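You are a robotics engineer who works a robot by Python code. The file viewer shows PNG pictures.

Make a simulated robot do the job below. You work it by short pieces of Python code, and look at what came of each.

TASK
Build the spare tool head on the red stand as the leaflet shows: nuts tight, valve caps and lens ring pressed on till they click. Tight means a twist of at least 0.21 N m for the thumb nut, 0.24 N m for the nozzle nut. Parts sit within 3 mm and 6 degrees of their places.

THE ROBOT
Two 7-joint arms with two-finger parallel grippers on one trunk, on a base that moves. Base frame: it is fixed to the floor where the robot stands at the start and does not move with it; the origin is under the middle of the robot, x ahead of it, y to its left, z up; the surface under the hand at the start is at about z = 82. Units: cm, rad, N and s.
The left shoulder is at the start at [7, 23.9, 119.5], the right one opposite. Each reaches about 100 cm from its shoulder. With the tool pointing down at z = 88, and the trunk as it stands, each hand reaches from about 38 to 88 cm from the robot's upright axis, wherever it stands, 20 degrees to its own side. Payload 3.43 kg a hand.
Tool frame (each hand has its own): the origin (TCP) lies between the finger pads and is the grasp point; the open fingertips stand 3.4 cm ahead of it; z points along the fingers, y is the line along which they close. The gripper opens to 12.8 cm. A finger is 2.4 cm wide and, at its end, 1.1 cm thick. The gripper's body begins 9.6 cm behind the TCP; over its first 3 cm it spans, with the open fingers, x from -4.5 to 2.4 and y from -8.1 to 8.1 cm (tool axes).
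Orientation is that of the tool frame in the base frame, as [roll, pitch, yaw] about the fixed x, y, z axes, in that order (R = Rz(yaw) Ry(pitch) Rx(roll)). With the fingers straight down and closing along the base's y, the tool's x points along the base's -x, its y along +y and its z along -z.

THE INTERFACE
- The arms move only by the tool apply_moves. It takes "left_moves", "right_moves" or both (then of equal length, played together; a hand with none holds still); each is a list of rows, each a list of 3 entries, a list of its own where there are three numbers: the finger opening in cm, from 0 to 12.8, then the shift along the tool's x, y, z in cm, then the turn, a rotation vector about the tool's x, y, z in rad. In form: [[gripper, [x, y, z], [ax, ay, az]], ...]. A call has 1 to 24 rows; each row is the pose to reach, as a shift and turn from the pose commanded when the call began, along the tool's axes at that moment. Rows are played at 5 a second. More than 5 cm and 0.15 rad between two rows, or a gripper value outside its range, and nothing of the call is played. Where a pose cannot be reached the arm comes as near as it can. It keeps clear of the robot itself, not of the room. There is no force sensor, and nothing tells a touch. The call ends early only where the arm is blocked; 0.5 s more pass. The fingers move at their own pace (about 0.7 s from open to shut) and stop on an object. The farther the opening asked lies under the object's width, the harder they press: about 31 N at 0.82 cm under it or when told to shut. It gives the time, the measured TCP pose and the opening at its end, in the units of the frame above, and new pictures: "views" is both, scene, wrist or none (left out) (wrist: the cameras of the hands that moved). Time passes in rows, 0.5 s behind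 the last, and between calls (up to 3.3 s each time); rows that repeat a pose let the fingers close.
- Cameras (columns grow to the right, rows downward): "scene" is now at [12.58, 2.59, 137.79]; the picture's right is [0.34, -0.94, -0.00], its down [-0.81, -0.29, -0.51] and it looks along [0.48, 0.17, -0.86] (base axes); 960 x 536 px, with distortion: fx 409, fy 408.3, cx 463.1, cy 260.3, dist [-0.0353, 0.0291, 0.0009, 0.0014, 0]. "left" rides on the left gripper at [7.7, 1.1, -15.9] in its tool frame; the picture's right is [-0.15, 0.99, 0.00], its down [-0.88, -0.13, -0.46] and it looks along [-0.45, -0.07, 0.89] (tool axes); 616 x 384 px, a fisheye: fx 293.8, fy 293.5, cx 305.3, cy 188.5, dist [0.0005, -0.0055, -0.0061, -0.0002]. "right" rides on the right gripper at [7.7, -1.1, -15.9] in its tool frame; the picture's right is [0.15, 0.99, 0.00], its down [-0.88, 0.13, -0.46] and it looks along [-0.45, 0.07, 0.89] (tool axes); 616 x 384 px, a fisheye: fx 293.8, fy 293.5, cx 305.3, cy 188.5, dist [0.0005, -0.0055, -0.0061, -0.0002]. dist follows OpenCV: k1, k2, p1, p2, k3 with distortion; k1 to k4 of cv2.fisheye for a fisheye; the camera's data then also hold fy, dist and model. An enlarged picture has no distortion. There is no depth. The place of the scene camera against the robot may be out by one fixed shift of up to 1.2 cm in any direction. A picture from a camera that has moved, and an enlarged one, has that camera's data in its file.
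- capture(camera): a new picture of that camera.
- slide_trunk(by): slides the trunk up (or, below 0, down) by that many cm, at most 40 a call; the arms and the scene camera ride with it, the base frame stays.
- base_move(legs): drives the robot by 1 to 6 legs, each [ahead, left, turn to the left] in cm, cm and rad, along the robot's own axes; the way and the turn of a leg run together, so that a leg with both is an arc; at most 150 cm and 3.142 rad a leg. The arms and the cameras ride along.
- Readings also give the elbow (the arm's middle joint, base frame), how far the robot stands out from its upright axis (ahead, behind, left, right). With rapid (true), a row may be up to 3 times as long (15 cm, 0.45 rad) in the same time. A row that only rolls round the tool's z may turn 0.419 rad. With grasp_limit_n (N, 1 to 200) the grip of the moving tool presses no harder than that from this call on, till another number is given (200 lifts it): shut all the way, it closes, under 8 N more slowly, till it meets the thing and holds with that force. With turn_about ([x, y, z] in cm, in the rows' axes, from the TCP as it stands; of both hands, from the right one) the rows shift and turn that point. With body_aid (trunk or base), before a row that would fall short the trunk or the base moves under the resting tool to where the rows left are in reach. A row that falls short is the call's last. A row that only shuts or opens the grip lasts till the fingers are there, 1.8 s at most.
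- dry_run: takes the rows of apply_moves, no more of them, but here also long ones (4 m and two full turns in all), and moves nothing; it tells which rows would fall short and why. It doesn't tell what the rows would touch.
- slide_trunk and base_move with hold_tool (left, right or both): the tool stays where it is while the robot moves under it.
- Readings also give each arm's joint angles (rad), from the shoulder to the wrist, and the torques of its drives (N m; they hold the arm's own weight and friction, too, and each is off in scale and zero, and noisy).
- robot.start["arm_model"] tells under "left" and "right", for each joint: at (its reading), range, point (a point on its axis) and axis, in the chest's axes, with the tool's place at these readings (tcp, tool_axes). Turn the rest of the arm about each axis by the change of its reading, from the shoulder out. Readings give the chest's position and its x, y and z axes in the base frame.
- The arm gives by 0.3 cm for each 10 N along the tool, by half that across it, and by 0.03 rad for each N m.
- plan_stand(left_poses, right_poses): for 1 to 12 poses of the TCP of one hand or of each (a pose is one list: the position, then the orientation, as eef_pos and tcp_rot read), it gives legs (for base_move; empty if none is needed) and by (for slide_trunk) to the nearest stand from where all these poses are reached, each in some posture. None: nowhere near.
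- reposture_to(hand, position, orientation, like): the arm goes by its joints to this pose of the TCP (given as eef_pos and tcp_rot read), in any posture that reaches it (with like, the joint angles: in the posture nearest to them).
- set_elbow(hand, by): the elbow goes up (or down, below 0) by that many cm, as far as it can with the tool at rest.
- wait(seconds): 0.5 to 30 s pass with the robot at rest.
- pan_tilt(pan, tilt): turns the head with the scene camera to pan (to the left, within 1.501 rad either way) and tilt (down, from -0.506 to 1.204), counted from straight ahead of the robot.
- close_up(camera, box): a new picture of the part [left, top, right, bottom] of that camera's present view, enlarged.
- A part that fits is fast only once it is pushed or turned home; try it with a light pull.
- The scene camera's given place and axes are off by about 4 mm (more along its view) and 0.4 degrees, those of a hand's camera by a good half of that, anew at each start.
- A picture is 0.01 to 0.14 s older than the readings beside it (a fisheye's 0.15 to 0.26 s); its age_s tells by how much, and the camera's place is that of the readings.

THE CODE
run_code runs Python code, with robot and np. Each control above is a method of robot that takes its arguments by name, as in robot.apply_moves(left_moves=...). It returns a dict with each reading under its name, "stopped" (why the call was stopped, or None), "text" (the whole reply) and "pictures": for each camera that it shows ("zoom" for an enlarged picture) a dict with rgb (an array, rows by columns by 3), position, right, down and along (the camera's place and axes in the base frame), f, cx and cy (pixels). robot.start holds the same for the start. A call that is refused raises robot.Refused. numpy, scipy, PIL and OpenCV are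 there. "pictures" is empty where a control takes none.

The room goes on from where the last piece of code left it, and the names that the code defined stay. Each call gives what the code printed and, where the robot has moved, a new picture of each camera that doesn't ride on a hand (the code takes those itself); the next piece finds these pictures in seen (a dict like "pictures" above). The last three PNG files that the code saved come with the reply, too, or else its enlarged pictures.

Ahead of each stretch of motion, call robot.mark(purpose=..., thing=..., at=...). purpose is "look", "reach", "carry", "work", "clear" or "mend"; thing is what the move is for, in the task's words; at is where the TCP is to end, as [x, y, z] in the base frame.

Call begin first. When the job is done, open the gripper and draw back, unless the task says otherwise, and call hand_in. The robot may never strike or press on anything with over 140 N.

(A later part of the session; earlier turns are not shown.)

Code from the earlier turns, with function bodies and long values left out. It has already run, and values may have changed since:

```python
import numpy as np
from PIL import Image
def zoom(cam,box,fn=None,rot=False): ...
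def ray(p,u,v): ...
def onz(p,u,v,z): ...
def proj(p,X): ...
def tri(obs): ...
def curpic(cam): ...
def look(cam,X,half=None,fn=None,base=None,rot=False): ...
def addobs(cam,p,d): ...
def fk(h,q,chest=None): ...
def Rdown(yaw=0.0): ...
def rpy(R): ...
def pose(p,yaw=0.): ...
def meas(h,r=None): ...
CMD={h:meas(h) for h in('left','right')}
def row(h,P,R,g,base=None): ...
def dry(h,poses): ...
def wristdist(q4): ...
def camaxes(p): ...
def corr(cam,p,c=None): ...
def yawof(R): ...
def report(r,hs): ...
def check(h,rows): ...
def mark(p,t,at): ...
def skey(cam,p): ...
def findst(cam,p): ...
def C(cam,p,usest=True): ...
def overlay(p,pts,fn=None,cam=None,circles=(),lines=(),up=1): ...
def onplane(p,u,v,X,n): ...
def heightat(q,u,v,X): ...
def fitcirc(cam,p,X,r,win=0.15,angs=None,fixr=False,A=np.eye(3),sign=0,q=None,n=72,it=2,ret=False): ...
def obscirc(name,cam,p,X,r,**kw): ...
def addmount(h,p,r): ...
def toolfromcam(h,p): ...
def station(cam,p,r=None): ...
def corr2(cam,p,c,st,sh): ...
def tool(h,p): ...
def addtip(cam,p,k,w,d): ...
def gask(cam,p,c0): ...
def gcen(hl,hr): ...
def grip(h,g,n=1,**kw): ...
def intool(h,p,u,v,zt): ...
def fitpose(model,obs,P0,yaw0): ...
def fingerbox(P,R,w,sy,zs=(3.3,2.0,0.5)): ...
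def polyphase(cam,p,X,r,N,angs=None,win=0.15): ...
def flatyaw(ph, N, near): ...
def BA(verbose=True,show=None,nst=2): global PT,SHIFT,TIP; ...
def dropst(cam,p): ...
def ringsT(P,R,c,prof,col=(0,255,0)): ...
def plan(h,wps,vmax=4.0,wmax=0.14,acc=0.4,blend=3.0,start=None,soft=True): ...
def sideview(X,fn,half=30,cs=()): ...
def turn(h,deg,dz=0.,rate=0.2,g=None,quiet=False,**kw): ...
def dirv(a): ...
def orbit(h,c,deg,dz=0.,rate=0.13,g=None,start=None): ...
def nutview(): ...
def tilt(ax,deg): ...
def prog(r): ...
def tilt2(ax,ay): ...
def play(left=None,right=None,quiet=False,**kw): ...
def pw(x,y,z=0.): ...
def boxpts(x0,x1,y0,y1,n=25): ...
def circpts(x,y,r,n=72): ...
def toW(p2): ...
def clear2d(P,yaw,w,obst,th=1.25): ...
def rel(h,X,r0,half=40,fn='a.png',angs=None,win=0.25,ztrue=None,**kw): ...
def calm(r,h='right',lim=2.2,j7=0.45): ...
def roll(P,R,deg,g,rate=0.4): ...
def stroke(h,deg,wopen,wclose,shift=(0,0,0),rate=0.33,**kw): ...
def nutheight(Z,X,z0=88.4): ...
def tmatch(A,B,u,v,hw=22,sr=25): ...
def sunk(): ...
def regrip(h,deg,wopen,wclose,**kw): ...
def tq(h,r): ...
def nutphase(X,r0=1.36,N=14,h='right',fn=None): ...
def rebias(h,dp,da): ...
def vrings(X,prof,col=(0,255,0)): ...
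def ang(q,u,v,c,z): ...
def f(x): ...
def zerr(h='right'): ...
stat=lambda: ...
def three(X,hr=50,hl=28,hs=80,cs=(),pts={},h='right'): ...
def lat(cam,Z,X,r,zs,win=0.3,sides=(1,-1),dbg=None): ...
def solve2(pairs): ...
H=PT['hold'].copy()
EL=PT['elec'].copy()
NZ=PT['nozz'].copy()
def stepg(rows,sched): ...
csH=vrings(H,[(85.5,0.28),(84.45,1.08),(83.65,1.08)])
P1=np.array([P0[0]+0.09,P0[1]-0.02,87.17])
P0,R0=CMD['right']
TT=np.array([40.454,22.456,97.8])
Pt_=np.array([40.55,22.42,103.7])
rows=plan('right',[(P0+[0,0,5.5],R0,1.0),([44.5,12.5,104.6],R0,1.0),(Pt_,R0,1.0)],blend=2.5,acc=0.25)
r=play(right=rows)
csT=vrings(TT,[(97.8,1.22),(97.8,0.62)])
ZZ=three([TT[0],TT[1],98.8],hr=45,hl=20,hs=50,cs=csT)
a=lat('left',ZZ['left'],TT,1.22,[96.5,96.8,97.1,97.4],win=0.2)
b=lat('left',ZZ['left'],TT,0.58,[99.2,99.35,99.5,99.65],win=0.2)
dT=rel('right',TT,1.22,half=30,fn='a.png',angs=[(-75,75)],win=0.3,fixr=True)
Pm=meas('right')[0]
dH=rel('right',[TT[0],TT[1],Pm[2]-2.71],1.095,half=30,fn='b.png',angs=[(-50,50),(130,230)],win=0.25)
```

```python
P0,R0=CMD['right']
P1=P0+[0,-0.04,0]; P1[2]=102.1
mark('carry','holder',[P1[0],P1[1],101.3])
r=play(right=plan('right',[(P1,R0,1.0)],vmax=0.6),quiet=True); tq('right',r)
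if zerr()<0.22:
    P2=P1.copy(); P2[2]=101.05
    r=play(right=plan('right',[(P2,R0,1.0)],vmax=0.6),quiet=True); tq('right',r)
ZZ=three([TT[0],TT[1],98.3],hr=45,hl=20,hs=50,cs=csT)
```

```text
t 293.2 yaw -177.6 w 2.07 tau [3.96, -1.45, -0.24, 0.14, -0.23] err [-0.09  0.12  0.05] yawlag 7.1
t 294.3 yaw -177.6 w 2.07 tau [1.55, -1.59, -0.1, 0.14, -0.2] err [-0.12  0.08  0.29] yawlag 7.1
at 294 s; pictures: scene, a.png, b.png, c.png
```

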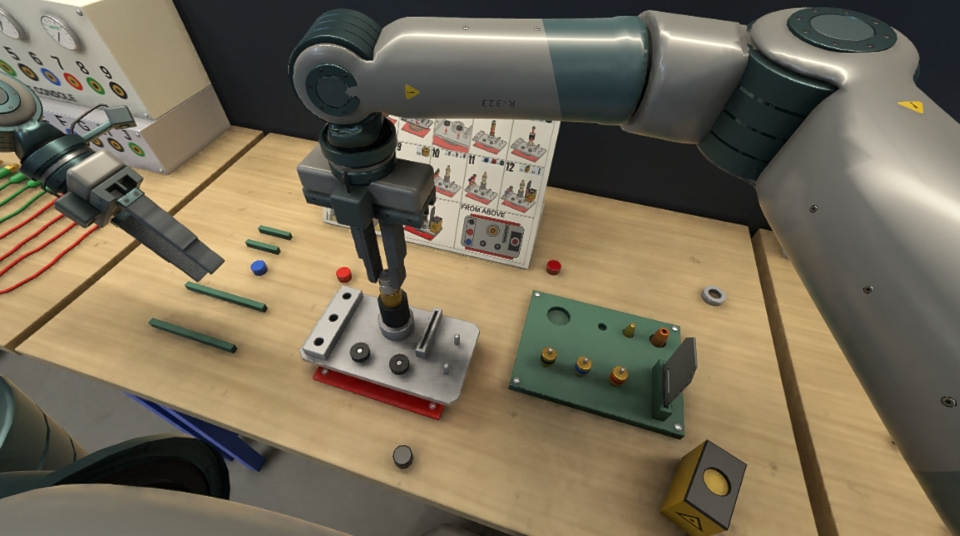

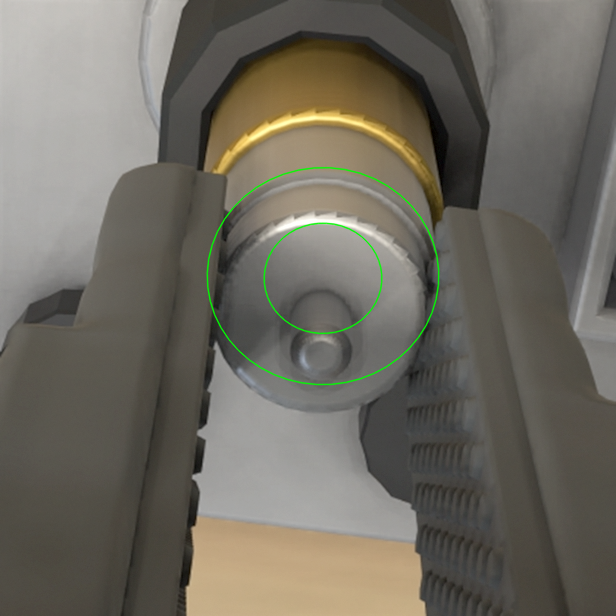

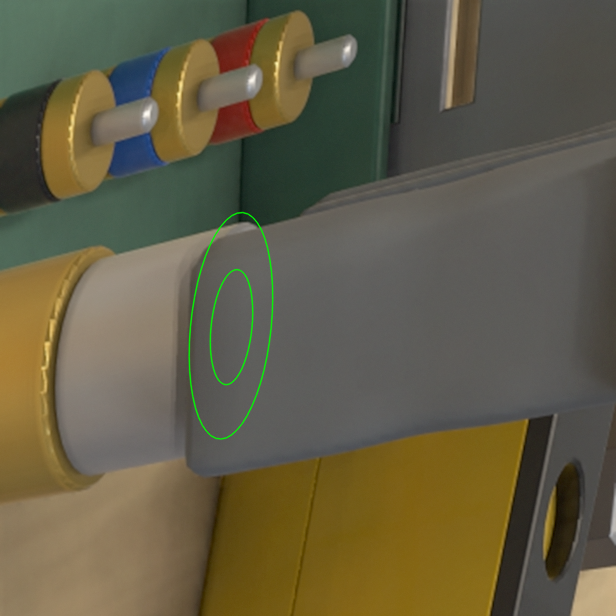

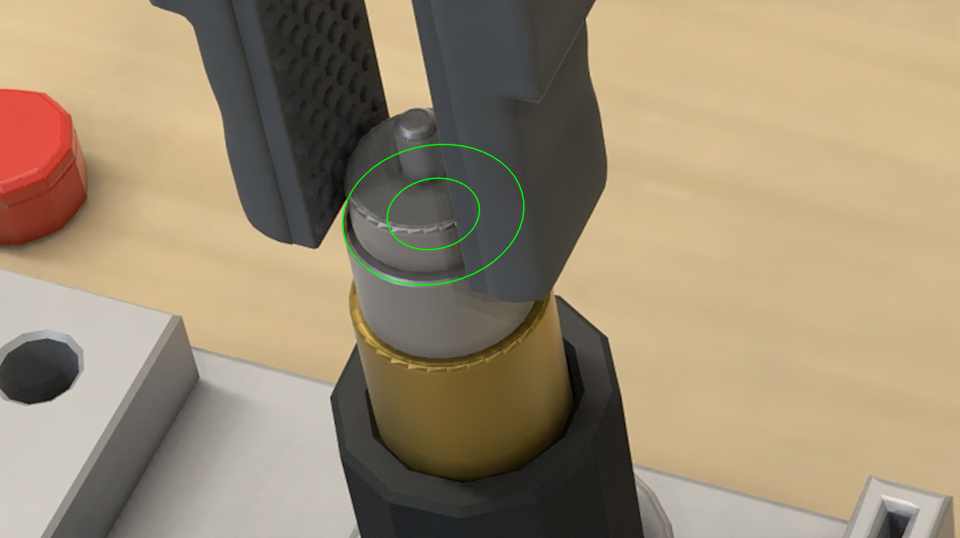

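```python
P0,R0=CMD['right']
HB=dict(cmd=P0.copy())
mark('clear','holder',P0+[3,-1,3.5])
play(right=[(P0,R0,3.4)],quiet=True)
Pg=np.array([EL[0]+0.11,EL[1]-0.01,87.17])
rows=plan('right',[(P0+[0.3,0,4.2],R0,3.4),([44.5,13,104.8],R0,3.0),([Pg[0],Pg[1],96.0],R0,3.0),(Pg,R0,3.0)],blend=2.0,acc=0.3)
rows=stepg(rows,[(0,3.4),(0.4,2.9)])
for r_ in rows: print(np.round(r_[0],2))
mark('reach','electrode',Pg)
r=play(right=rows)
csE=vrings(EL,[(85.97,0.35),(84.7,0.75),(83.65,0.75)])
ZZ=three([EL[0],EL[1],84.8],hr=40,hl=20,hs=50,cs=csE)
d=rel('right',[EL[0],EL[1],85.97],0.33,half=20,fn='b.png',win=0.15)
```

```text
[ 40.63  22.38 102.21]
[ 40.9   22.11 104.47]
[ 42.13  19.08 105.09]
[ 43.54  15.47 104.92]
[ 44.9   11.89 104.37]
[ 46.15   8.44 103.14]
[ 47.4    4.99 101.88]
[ 48.66   1.54 100.62]
[49.91 -1.91 99.36]
[51.16 -5.36 98.1 ]
[52.41 -8.81 96.85]
[ 53.25 -11.13  94.25]
[ 53.25 -11.14  90.37]
[ 53.25 -11.14  88.23]
[ 53.25 -11.14  87.38]
[ 53.25 -11.14  87.19]
[ 53.25 -11.14  87.17]
right t 298.9 pos [ 53.24 -10.94  87.17] yaw -178.0 err [-0.008  0.197  0.   ] aerr(mrad) [ 2.626 -0.909  0.095] w 2.89 
   q [1.435, 0.555, -1.644, 1.965, -1.737, 1.48, 1.389] tau [20.76, -0.47, 3.88, 0.34, -0.05, 0.19, -0.16] elbow [44.75, -44.04, 114.34] chest [0.29, 0.25, 119.81]
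rel [-0.101 -0.202 -1.184] in tool [-0.111  0.2    1.183] r 0.336 e 0.007 camTCP [ 53.216 -11.013  87.137] tcp [ 53.24 -10.94  87.17]
at 299 s; pictures: scene, a.png, c.png, b.png
```

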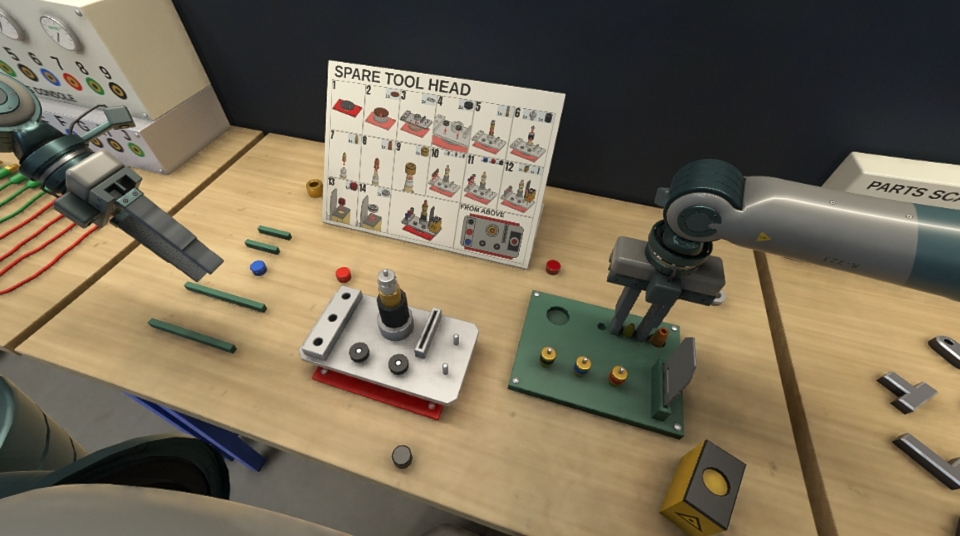

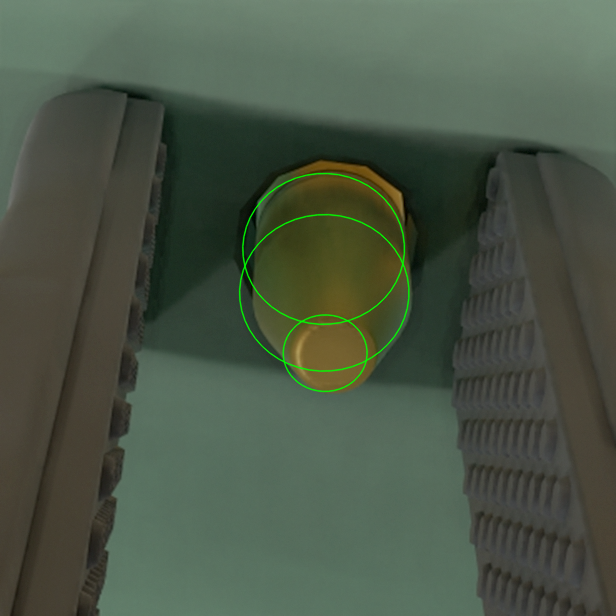

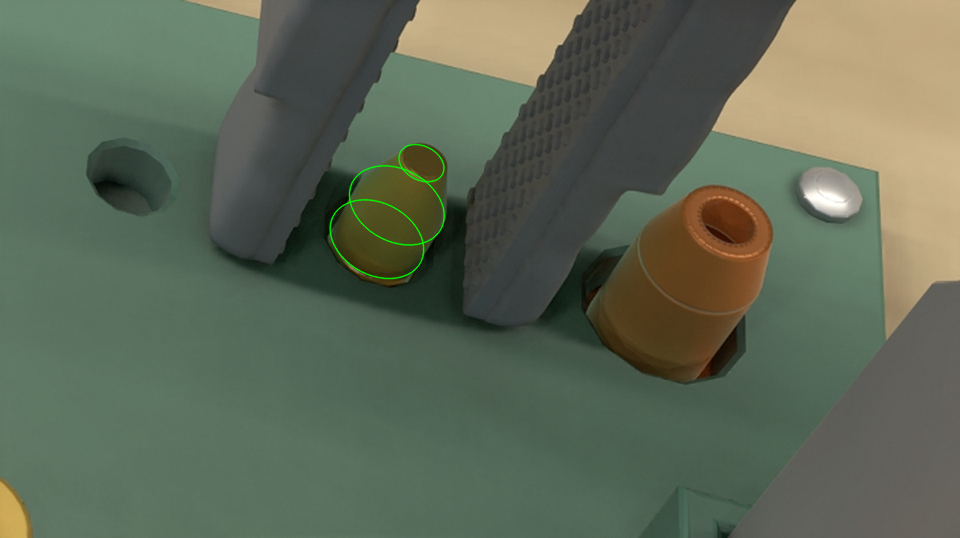

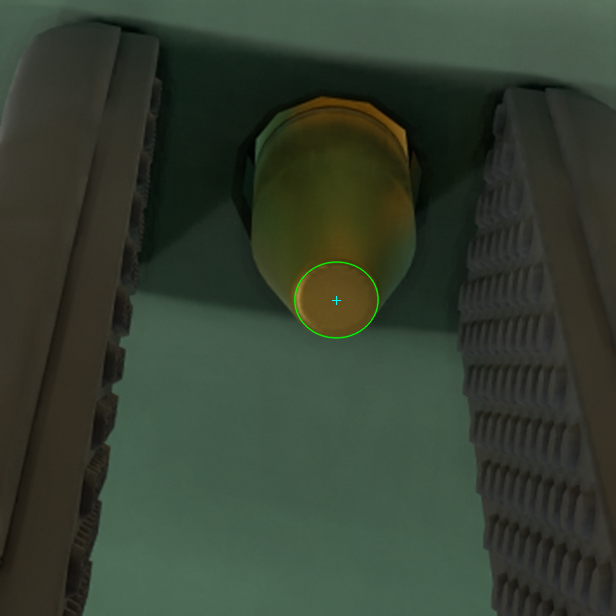

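```python
P0,R0=CMD['right']; P1=P0+[-0.09,-0.19,0]
r=play(right=[(P1,R0,2.9),(P1,R0,0.5)],quiet=True,grasp_limit_n=20); tq('right',r)
if r['right_width']>1.7: r=grip('right',0.5,quiet=True); tq('right',r)
ZZ=three([EL[0],EL[1],84.8],hr=40,hl=20,hs=50,cs=csE)
d=rel('right',[EL[0],EL[1],85.97],0.33,half=20,fn='b.png',win=0.15)
```

```text
t 300.5 yaw -178.2 w 1.27 tau [3.91, 0.41, -0.01, 0.2, -0.3] err [-0.008  0.117 -0.14 ] yawlag -3.9
rel [ 0.013 -0.01  -1.153] in tool [0.013 0.008 1.153] r 0.353 e 0.002 camTCP [ 53.08  -11.113  87.217] tcp [ 53.15 -11.21  87.03]
at 300 s; pictures: scene, a.png, c.png, b.png
```

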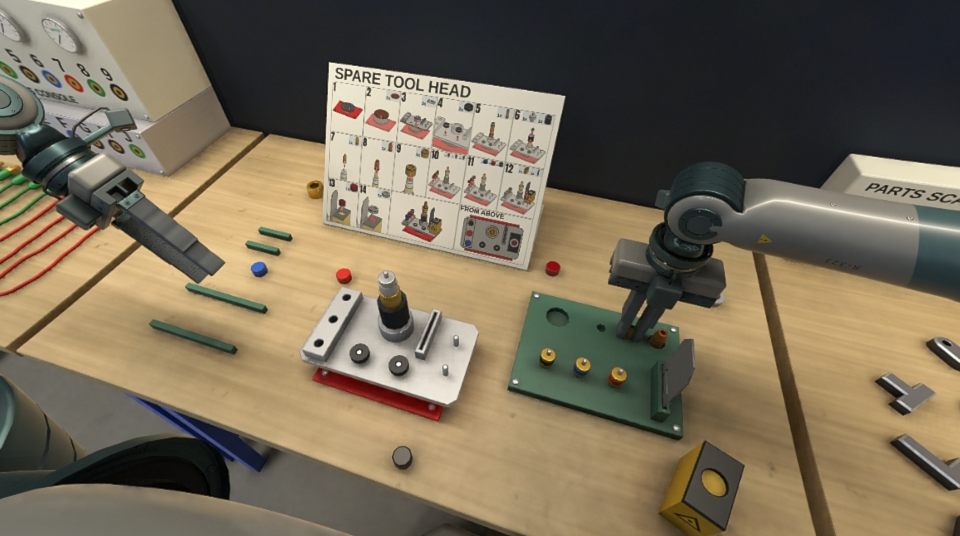

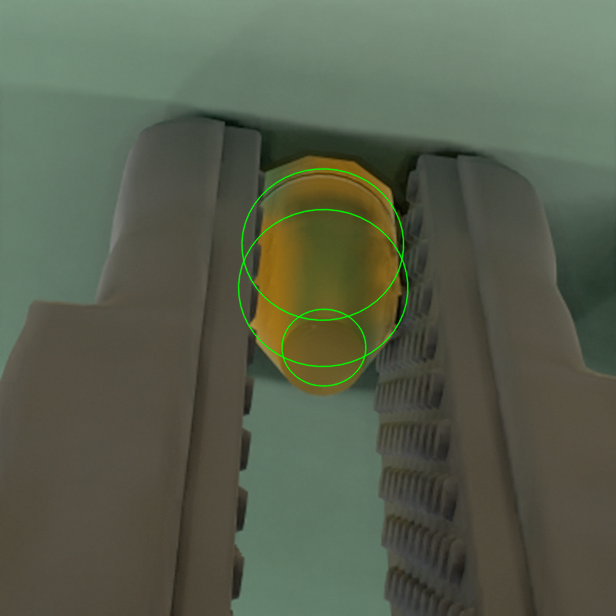

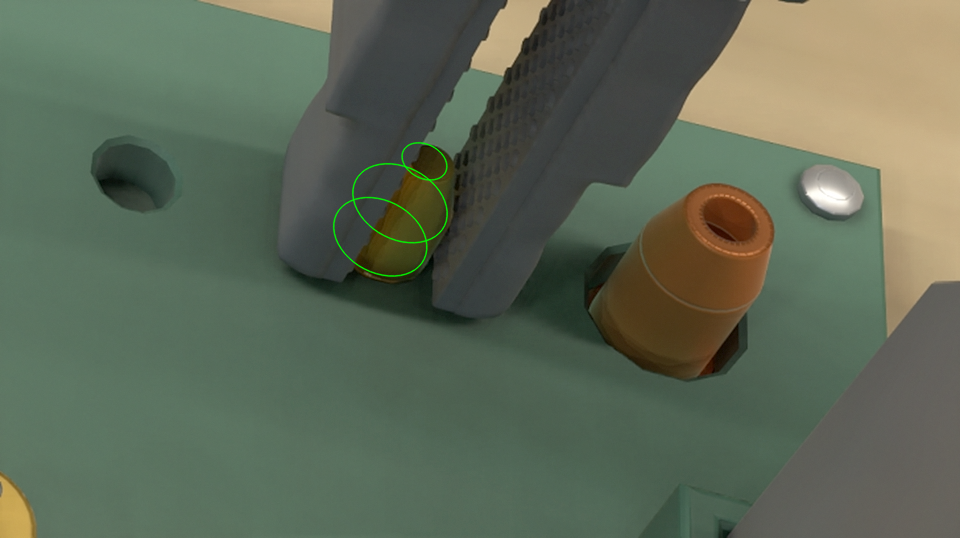

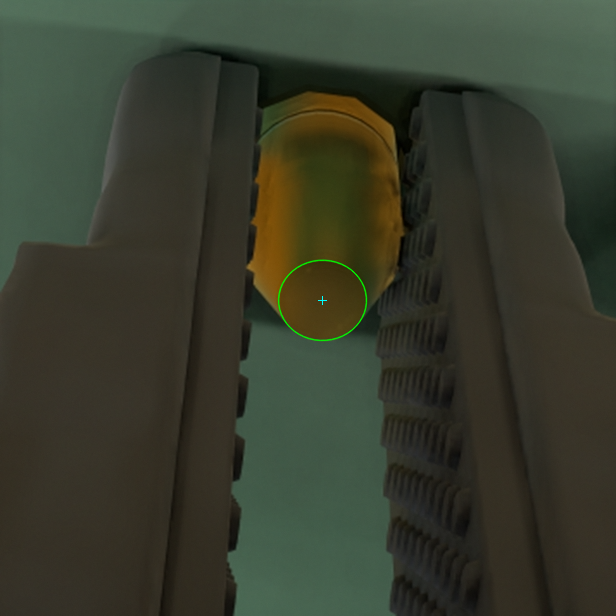

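```python
P0,R0=CMD['right']
Pt_=np.array([40.55,22.38,105.25])
rows=plan('right',[(P0+[0,0,5.5],R0,0.5),([44.3,12.5,106.4],R0,0.5),(Pt_,R0,0.5)],blend=2.5,acc=0.25)
mark('carry','electrode',[40.55,22.38,103.4])
r=play(right=rows)
csP=vrings(TT,[(98.6,1.09),(99.66,0.3),(100.45,0.8)])
ZZ=three([TT[0],TT[1],99.8],hr=40,hl=20,hs=50,cs=csP)
```

```text
right t 303.9 pos [ 40.54  22.61 105.26] yaw -178.3 err [-0.01  0.23  0.01] aerr(mrad) [-1.592 -0.052 -4.907] w 1.27 
   q [1.735, -0.232, -1.473, 1.635, -1.408, 1.618, 1.848] tau [18.74, 0.77, 3.5, -1.03, -0.18, 0.14, -0.13] elbow [47.26, -10.63, 126.95] chest [0.42, 0.42, 119.71]
at 304 s; pictures: scene, a.png, b.png, c.png
```

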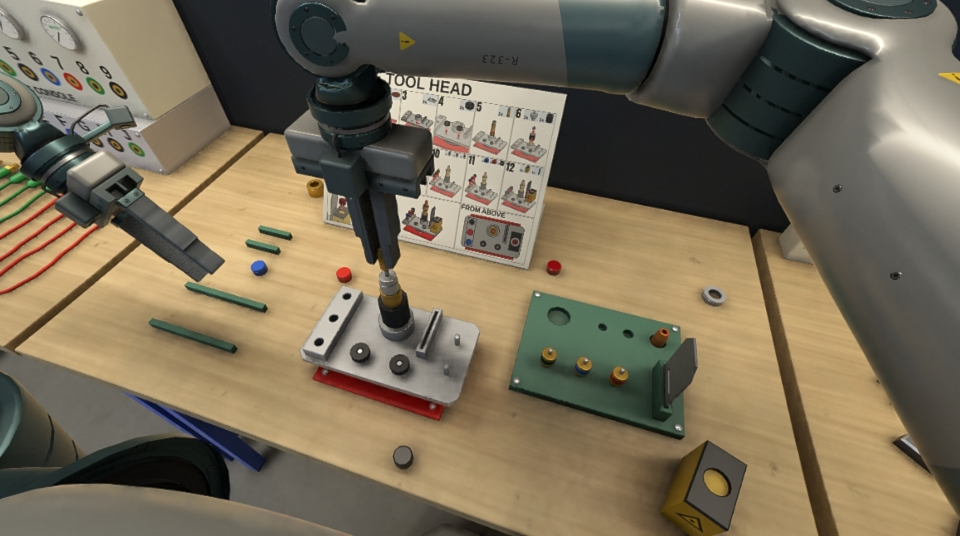

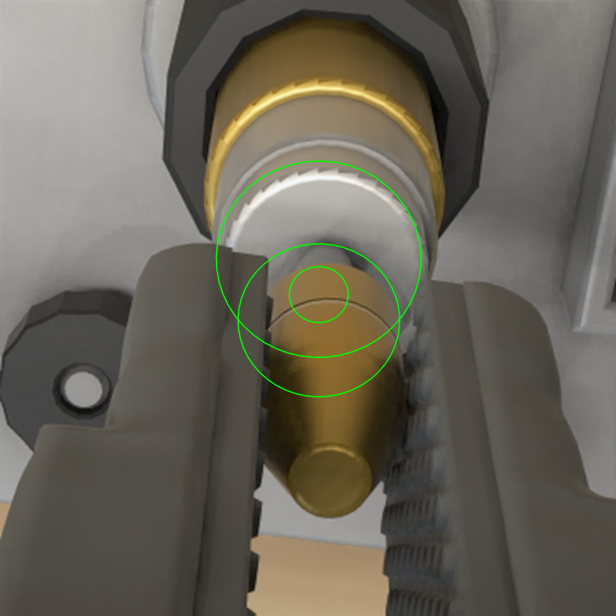

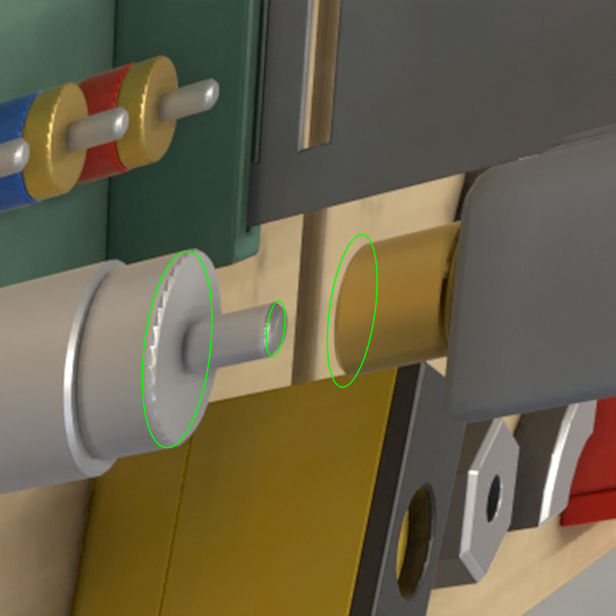

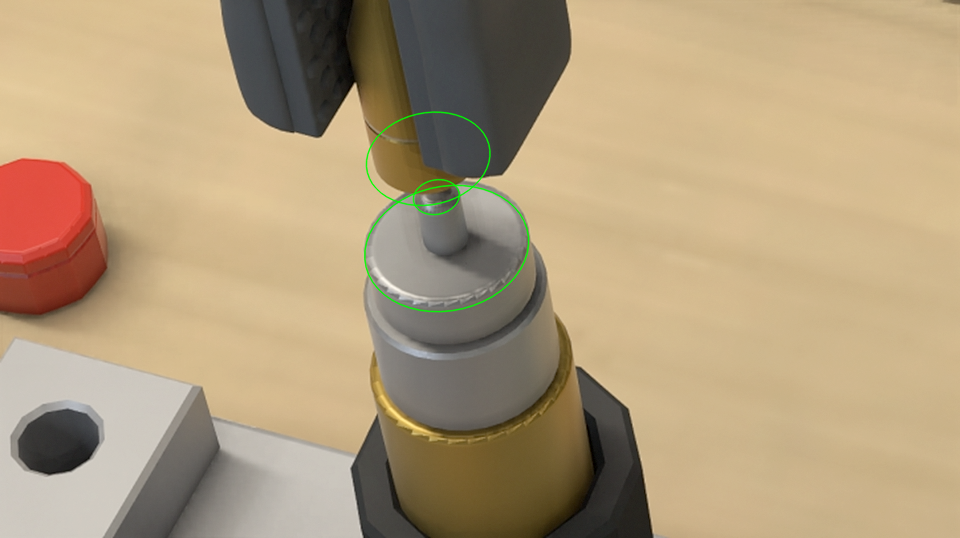

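```python
a=lat('left',ZZ['left'],TT,0.31,[98.9,99.1,99.3],win=0.15)
b=lat('left',ZZ['left'],TT,0.7,[100.7,100.9,101.1,101.3],win=0.2)
print('left: elec - pin',b[1]-a[1],'along',a[0])
a2=lat('scene',ZZ['scene'],TT,0.31,[98.8,99.0,99.2],win=0.15)
b2=lat('scene',ZZ['scene'],TT,0.7,[100.7,100.9,101.1,101.3],win=0.2,sides=(1,))
Pm=meas('right')[0]
dE=rel('right',[TT[0],TT[1],Pm[2]-1.17],0.35,half=25,fn='a.png',win=0.15)
dH=rel('right',[TT[0]-0.1,TT[1]-0.05,98.6],1.06,half=25,fn='b.png',angs=[(-70,70)],win=0.12,fixr=True)
c1=lat('right',ZZ['right'],TT,1.24,[96.5,96.8,97.1],win=0.15)
print('holder - elec',dH-dE)
```

```text
left n [ 0.999 -0.045] off [0.036 0.002 0.   ] r [0.424 0.297 0.295]
   left n [ 0.999 -0.045] off [-0.01  -0.01  -0.008 -0.01 ] r [0.7   0.7   0.697 0.685]
left: elec - pin -0.0118769381621435 along [ 0.999 -0.045]
   scene n [-0.578  0.816] off [-0.049 -0.011 -0.019] r [0.333 0.299 0.291]
   scene n [-0.578  0.816] off [-0.01 -0.01 -0.01 -0.01] r [0.69 0.69 0.69 0.69]
rel [-0.027 -0.016 -1.205] in tool [-0.028  0.011  1.205] r 0.338 e 0.007 camTCP [ 40.408  22.367 105.331] tcp [ 40.54  22.61 105.26]
rel [-0.012  0.017 -6.695] in tool [-0.014 -0.038  6.695] r 1.060 e 0.014 camTCP [ 40.408  22.367 105.331] tcp [ 40.54  22.61 105.26]
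   right n [ 0.179 -0.984] off [-0.015 -0.006 -0.002] r [1.312 1.307 1.303]
holder - elec [ 0.015  0.033 -5.49 ]
at 304 s; pictures: a.png, b.png
```

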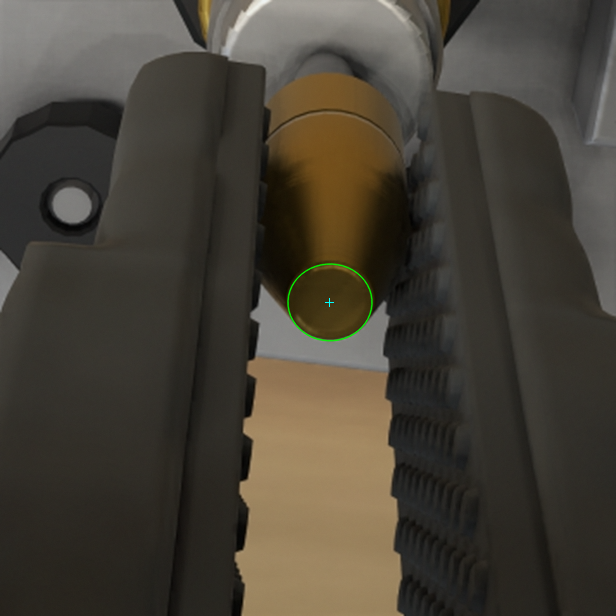

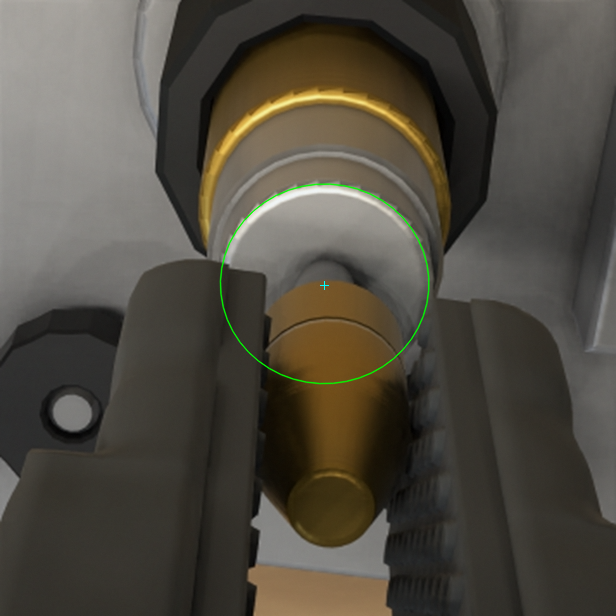

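```python
P0,R0=CMD['right']
P1=P0+[0.01,0.01,0]; P1[2]=103.95
mark('carry','electrode',[P1[0],P1[1],103.4])
r=play(right=plan('right',[(P1,R0,0.5)],vmax=0.55),quiet=True); tq('right',r)
if r['right_joint torques'][2]>2.3:
    P2=P1.copy(); P2[2]=103.05
    r=play(right=plan('right',[(P2,R0,0.5)],vmax=0.55),quiet=True); tq('right',r)
ZZ=three([TT[0],TT[1],99.3],hr=40,hl=20,hs=50,cs=())
```

```text
t 305.2 yaw -178.3 w 1.27 tau [3.57, -1.56, -0.18, 0.14, -0.21] err [0.1  0.18 0.03] yawlag -4.9
t 306.3 yaw -178.3 w 1.27 tau [1.09, -1.14, -0.33, -0.03, -0.18] err [-0.12  0.12  0.39] yawlag -4.9
at 306 s; pictures: scene, a.png, b.png, c.png
```

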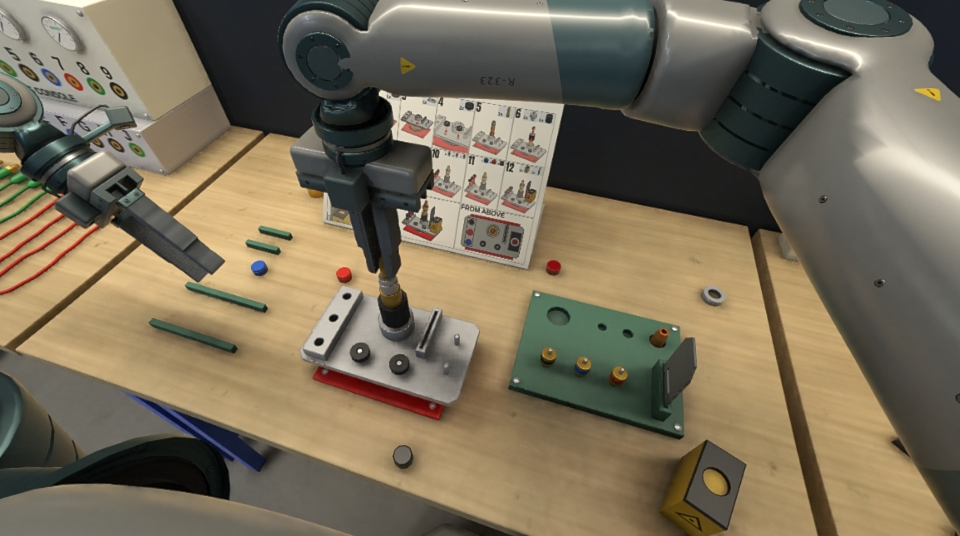

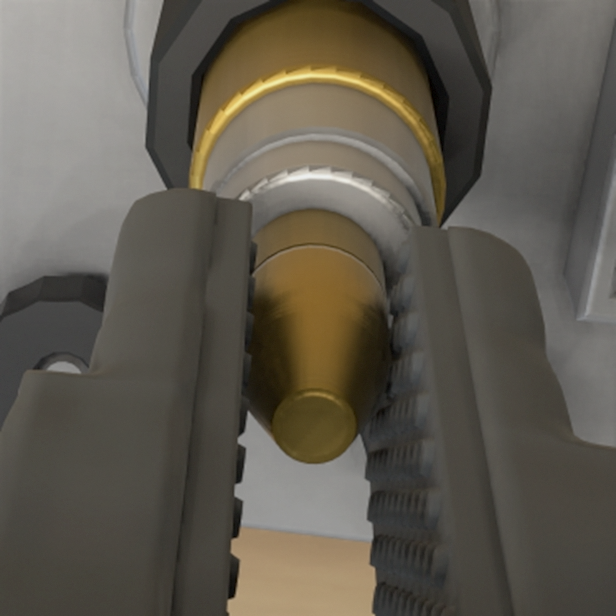

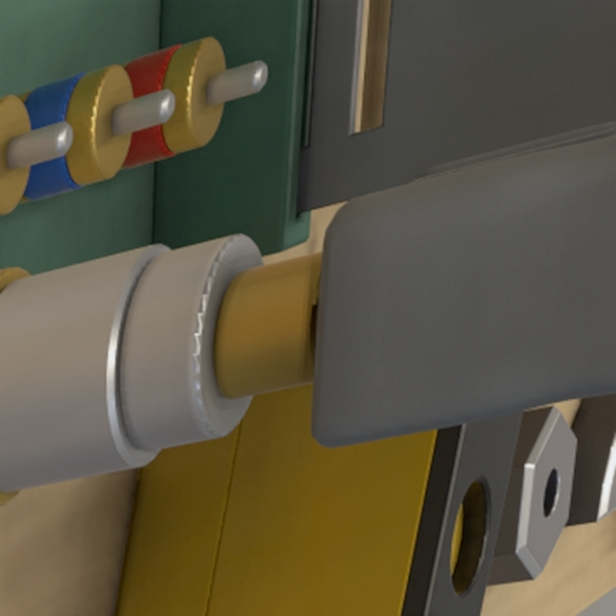

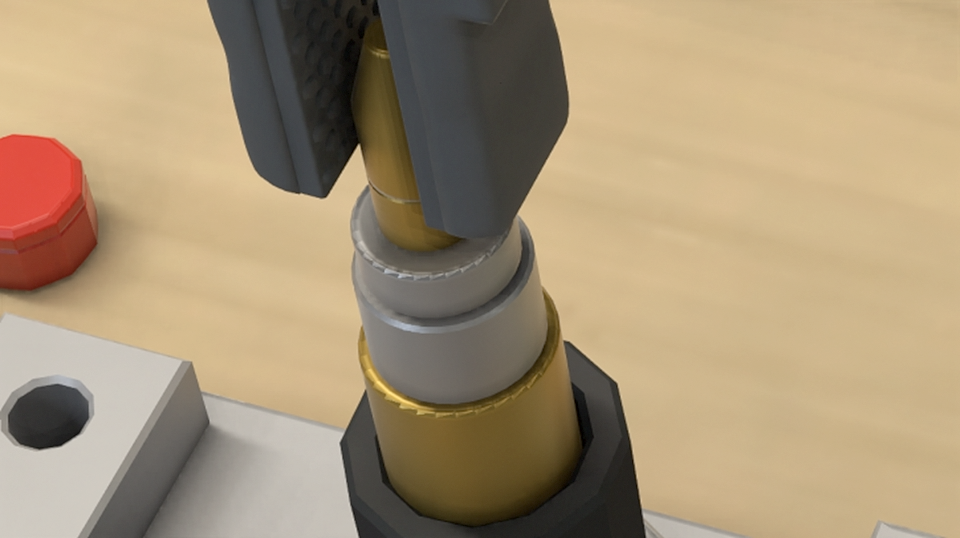

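```python
ZsS=look('scene',[45,-15.5,89],half=110); Image.fromarray(ZsS['rgb']).save('a.png')
pr=curpic('right'); Image.fromarray(pr['rgb']).save('b.png')
ZsL=look('left',[45,-15.5,89],half=40); Image.fromarray(ZsL['rgb']).save('c.png')
```

```text
at 306 s; pictures: a.png, b.png, c.png
```

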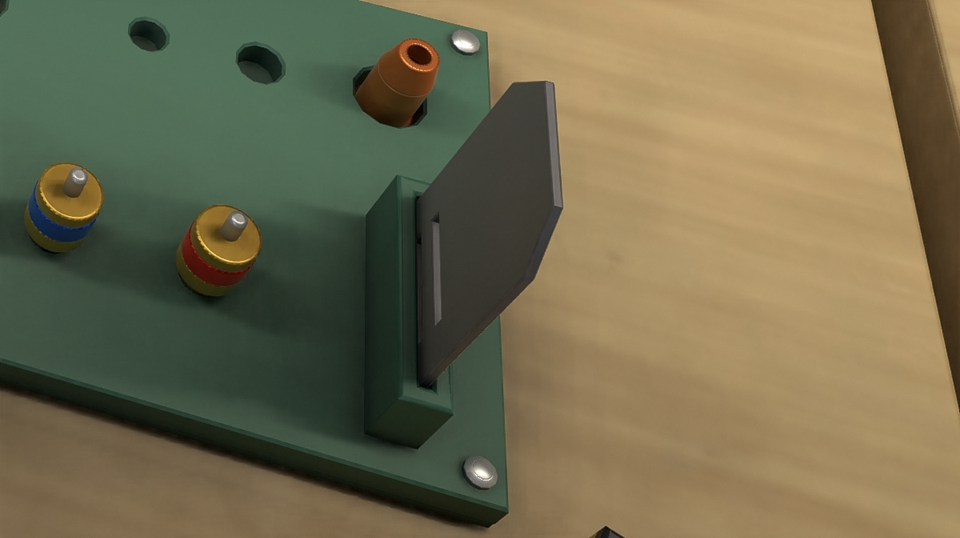

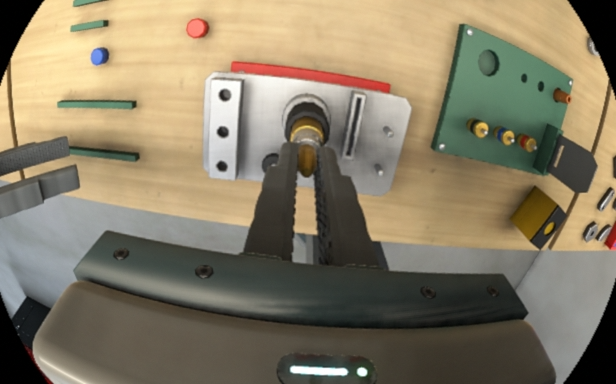

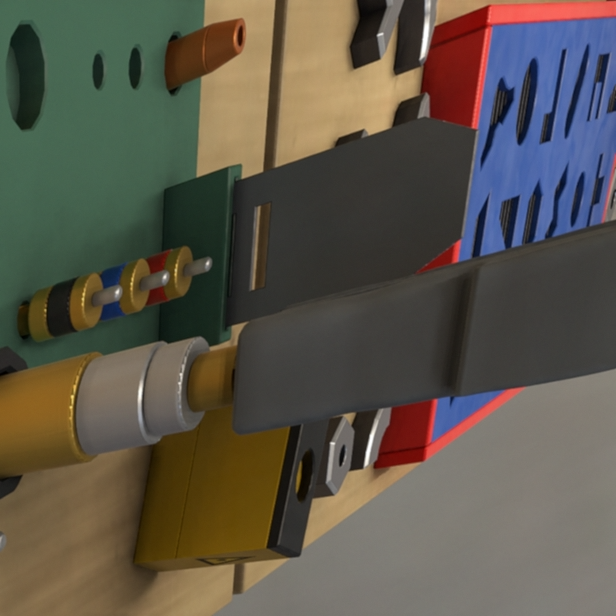

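```python
qs=C('scene',ZsS); ql=C('left',ZsL)
for n,a,b in [('topF',(545,82),(473,130)),('topN',(554,207),(461,240)),('shF',(514,84),(426,118)),('blkTopF',(397,177),(231,166)),('blkBotF',(366,215),(164,189)),('slitF',(433,216),(255,205)),('slitN',(436,324),(250,291))]:
    print(n,tri([(qs,*a),(ql,*b)]))
```

```text
topF (array([ 46.24 , -15.812,  95.853]), [0.043, 0.043])
topN (array([ 42.116, -15.898,  96.007]), [0.049, 0.049])
shF (array([ 47.251, -15.69 ,  94.126]), [0.006, 0.006])
blkTopF (array([ 47.965, -15.005,  86.738]), [0.027, 0.027])
blkBotF (array([ 48.041, -15.015,  83.786]), [0.027, 0.027])
slitF (array([ 46.121, -15.759,  87.738]), [0.085, 0.085])
slitN (array([ 42.413, -15.909,  87.767]), [0.074, 0.074])
at 306 s; pictures: none, as the robot has not moved
```

```python
P0,R0=CMD['right']
mark('clear','electrode',P0+[3,-1,4])
play(right=[(P0,R0,3.4)],quiet=True)
Pg=np.array([NZ[0]+0.03,NZ[1]-0.17,87.22])
rows=plan('right',[(P0+[0.3,0,4.8],R0,3.4),([44.8,13,107.2],R0,3.4),([Pg[0],Pg[1],97.0],R0,3.4),(Pg,R0,3.4)],blend=2.0,acc=0.3)
mark('reach','nozzle',Pg)
r=play(right=rows)
csN=vrings(NZ,[(86.45,0.7),(85.2,1.0),(83.65,1.0)])
ZZ=three([NZ[0],NZ[1],84.8],hr=40,hl=20,hs=50,cs=csN)
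d=rel('right',[NZ[0],NZ[1],86.45],0.4,half=20,fn='b.png',win=0.15)
```

```text
right t 311.1 pos [ 53.29 -15.65  87.24] yaw -178.2 err [-0.063  0.128  0.02 ] aerr(mrad) [-1.526 -2.051 -3.908] w 3.38 
   q [1.426, 0.661, -1.623, 1.997, -1.737, 1.491, 1.312] tau [19.79, -0.5, 2.95, 0.76, -0.17, 0.09, -0.14] elbow [42.39, -47.46, 114.35] chest [0.35, 0.1, 119.57]
rel [ 0.013  0.047 -0.825] in tool [ 0.014 -0.049  0.825] r 0.412 e 0.008 camTCP [ 53.205 -15.493  87.31 ] tcp [ 53.29 -15.65  87.24]
at 311 s; pictures: scene, a.png, c.png, b.png
```

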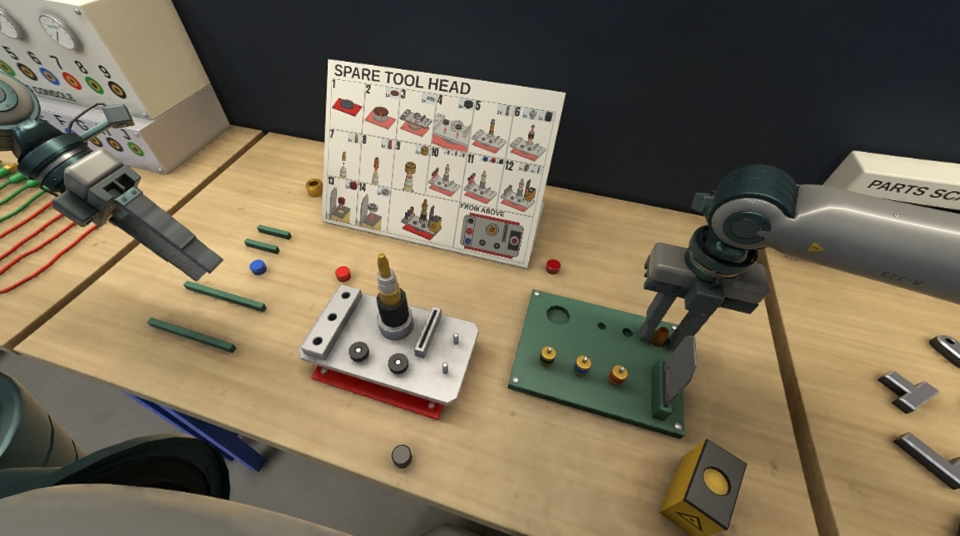

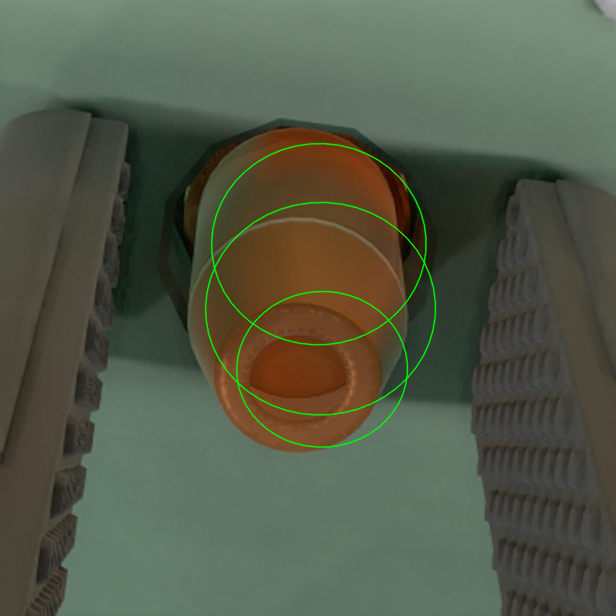

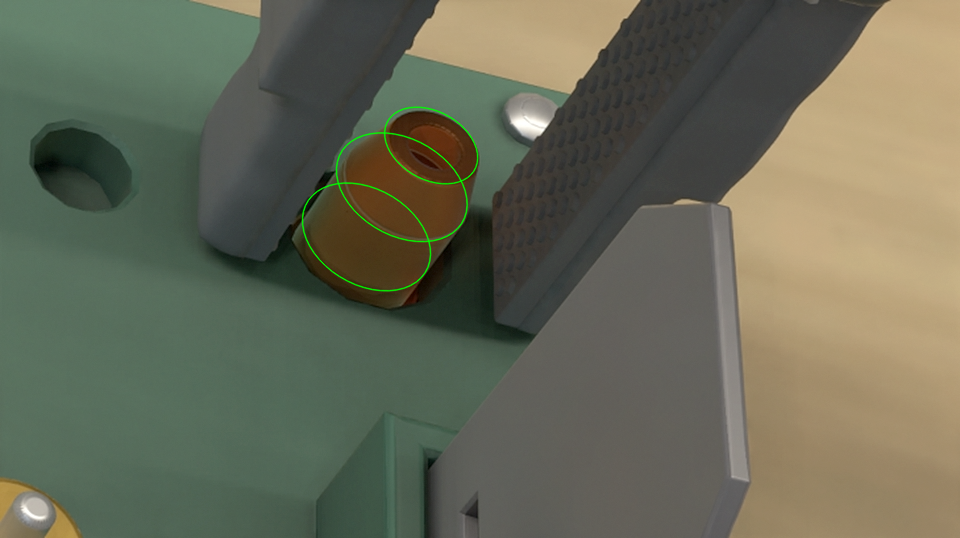

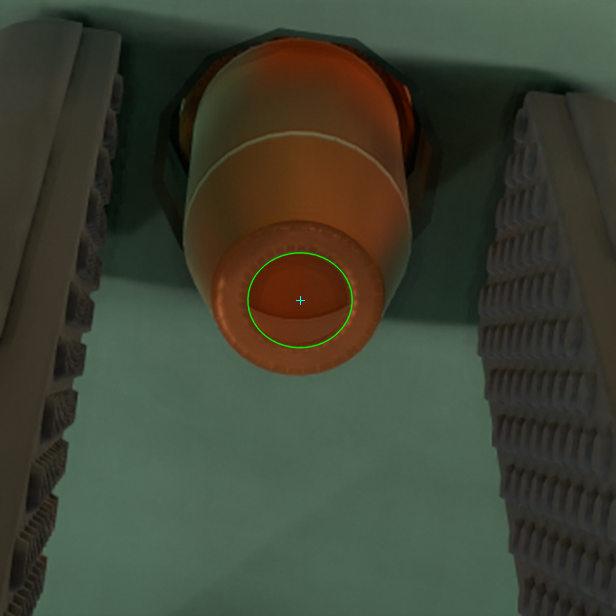

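```python
P0,R0=CMD['right']; P1=P0+[0,0.04,0]
r=play(right=[(P1,R0,1.0)],quiet=True,grasp_limit_n=20); tq('right',r)
if r['right_width']>2.2: r=grip('right',1.0,quiet=True); tq('right',r)
d=rel('right',[NZ[0],NZ[1],86.45],0.41,half=20,fn=None,win=0.15)
assert 1.7<r['right_width']<2.2 and np.linalg.norm(d[:2])<0.15
P0,R0=CMD['right']
Pt_=np.array([40.55,22.38,107.6])
rows=plan('right',[(P0+[0,0,6.5],R0,1.0),([44.3,12.5,108.8],R0,1.0),(Pt_,R0,1.0)],blend=2.5,acc=0.25)
print(check('right',rows))
mark('carry','nozzle',[40.55,22.38,103.45])
r=play(right=rows)
ZZ=three([TT[0],TT[1],102],hr=40,hl=24,hs=50,cs=())
```

```text
t 312.0 yaw -178.1 w 1.84 tau [3.37, 0.13, -0.02, 0.22, -0.19] err [0.137 0.118 0.06 ] yawlag -1.9
rel [-0.011 -0.041 -0.829] in tool [-0.01   0.035  0.829] r 0.415 e 0.007 camTCP [ 53.244 -15.582  87.277] tcp [ 53.49 -15.62  87.28]
every row is in reach
right t 315.8 pos [ 40.46  22.55 107.53] yaw -178.1 err [-0.09  0.17 -0.07] aerr(mrad) [-1.626  0.945 -0.906] w 1.84 
   q [1.772, -0.236, -1.435, 1.614, -1.374, 1.648, 1.838] tau [18.86, 0.44, 3.94, -1.88, -0.19, 0.07, -0.17] elbow [46.81, -11.06, 128.29] chest [0.36, 0.5, 119.46]
at 316 s; pictures: scene, a.png, b.png, c.png
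```

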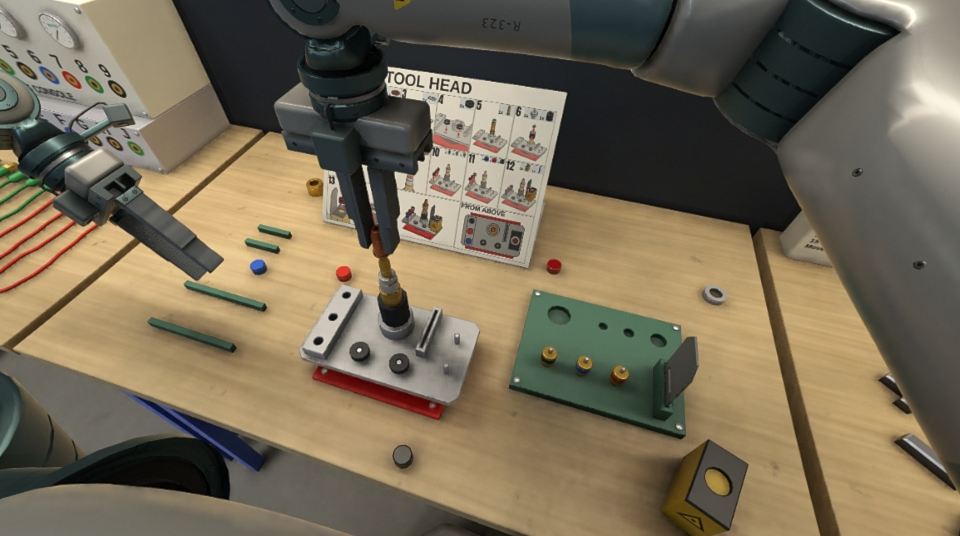

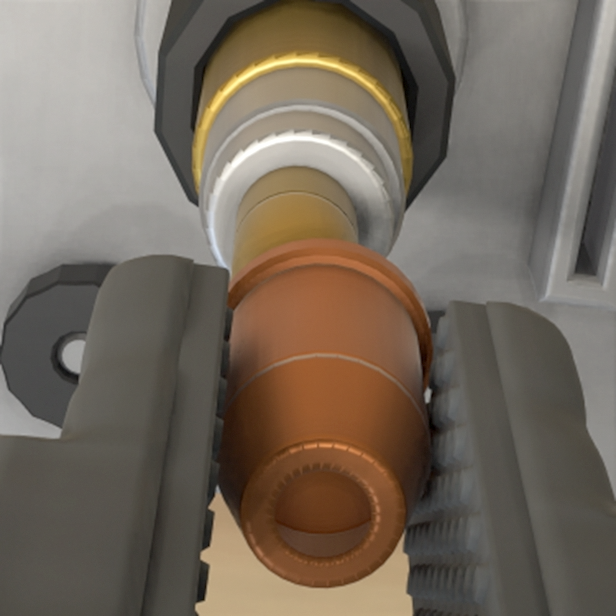

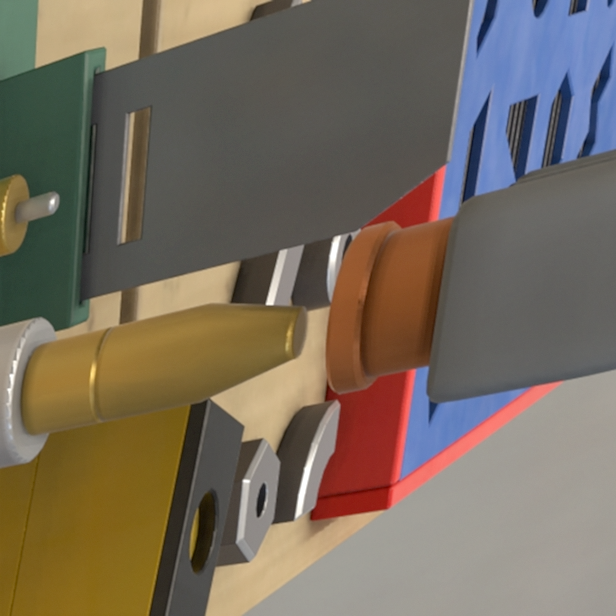

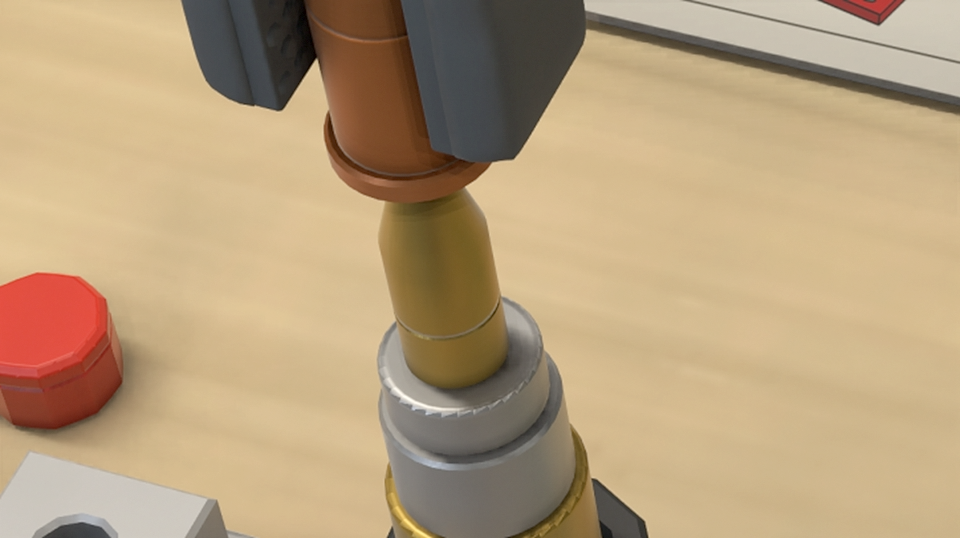

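```python
a=lat('left',ZZ['left'],TT,0.7,[99.0,99.3,100.1,100.5],win=0.15)
b=lat('left',ZZ['left'],TT,1.0,[103.45,103.6,103.75],win=0.2)
b_=lat('left',ZZ['left'],TT,1.17,[102.9,103.0],win=0.15)
a2=lat('scene',ZZ['scene'],TT,0.7,[99.2,99.5,100.1,100.5],win=0.15)
b2=lat('scene',ZZ['scene'],TT,1.0,[103.6,103.9,104.2,104.5],win=0.2,sides=(1,))
b3=lat('scene',ZZ['scene'],TT,1.17,[102.9,103.0],win=0.15,sides=(1,))
Pm=meas('right')[0]
dE=rel('right',[TT[0],TT[1],Pm[2]-0.83],0.41,half=25,fn='a.png',win=0.2)
dH=rel('right',[TT[0]-0.05,TT[1]-0.0,98.6],1.06,half=25,fn='b.png',angs=[(-70,70)],win=0.15,fixr=True)
print('holder - nozzle',dH-dE)
```

```text
left n [ 0.999 -0.046] off [ 0.051  0.068 -0.024 -0.017] r [0.777 0.783 0.694 0.702]
   left n [ 0.999 -0.046] off [0.095 0.093 0.095] r [0.965 0.962 0.945]
   left n [ 0.999 -0.046] off [0.06  0.088] r [1.125 1.108]
   scene n [-0.578  0.816] off [0.039 0.036 0.043 0.043] r [0.691 0.676 0.694 0.694]
   scene n [-0.578  0.816] off [-0.03  -0.04  -0.04  -0.035] r [0.97  0.96  0.96  0.965]
   scene n [-0.578  0.816] off [-0.079 -0.079] r [1.091 1.091]
rel [ 0.186  0.019 -0.907] in tool [ 0.188 -0.016  0.907] r 0.434 e 0.019 camTCP [ 40.251  22.467 107.685] tcp [ 40.46  22.55 107.53]
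rel [ 0.228  0.194 -9.007] in tool [ 0.247 -0.216  9.006] r 1.060 e 0.011 camTCP [ 40.251  22.467 107.685] tcp [ 40.46  22.55 107.53]
holder - nozzle [ 0.042  0.175 -8.1  ]
at 316 s; pictures: a.png, b.png
```

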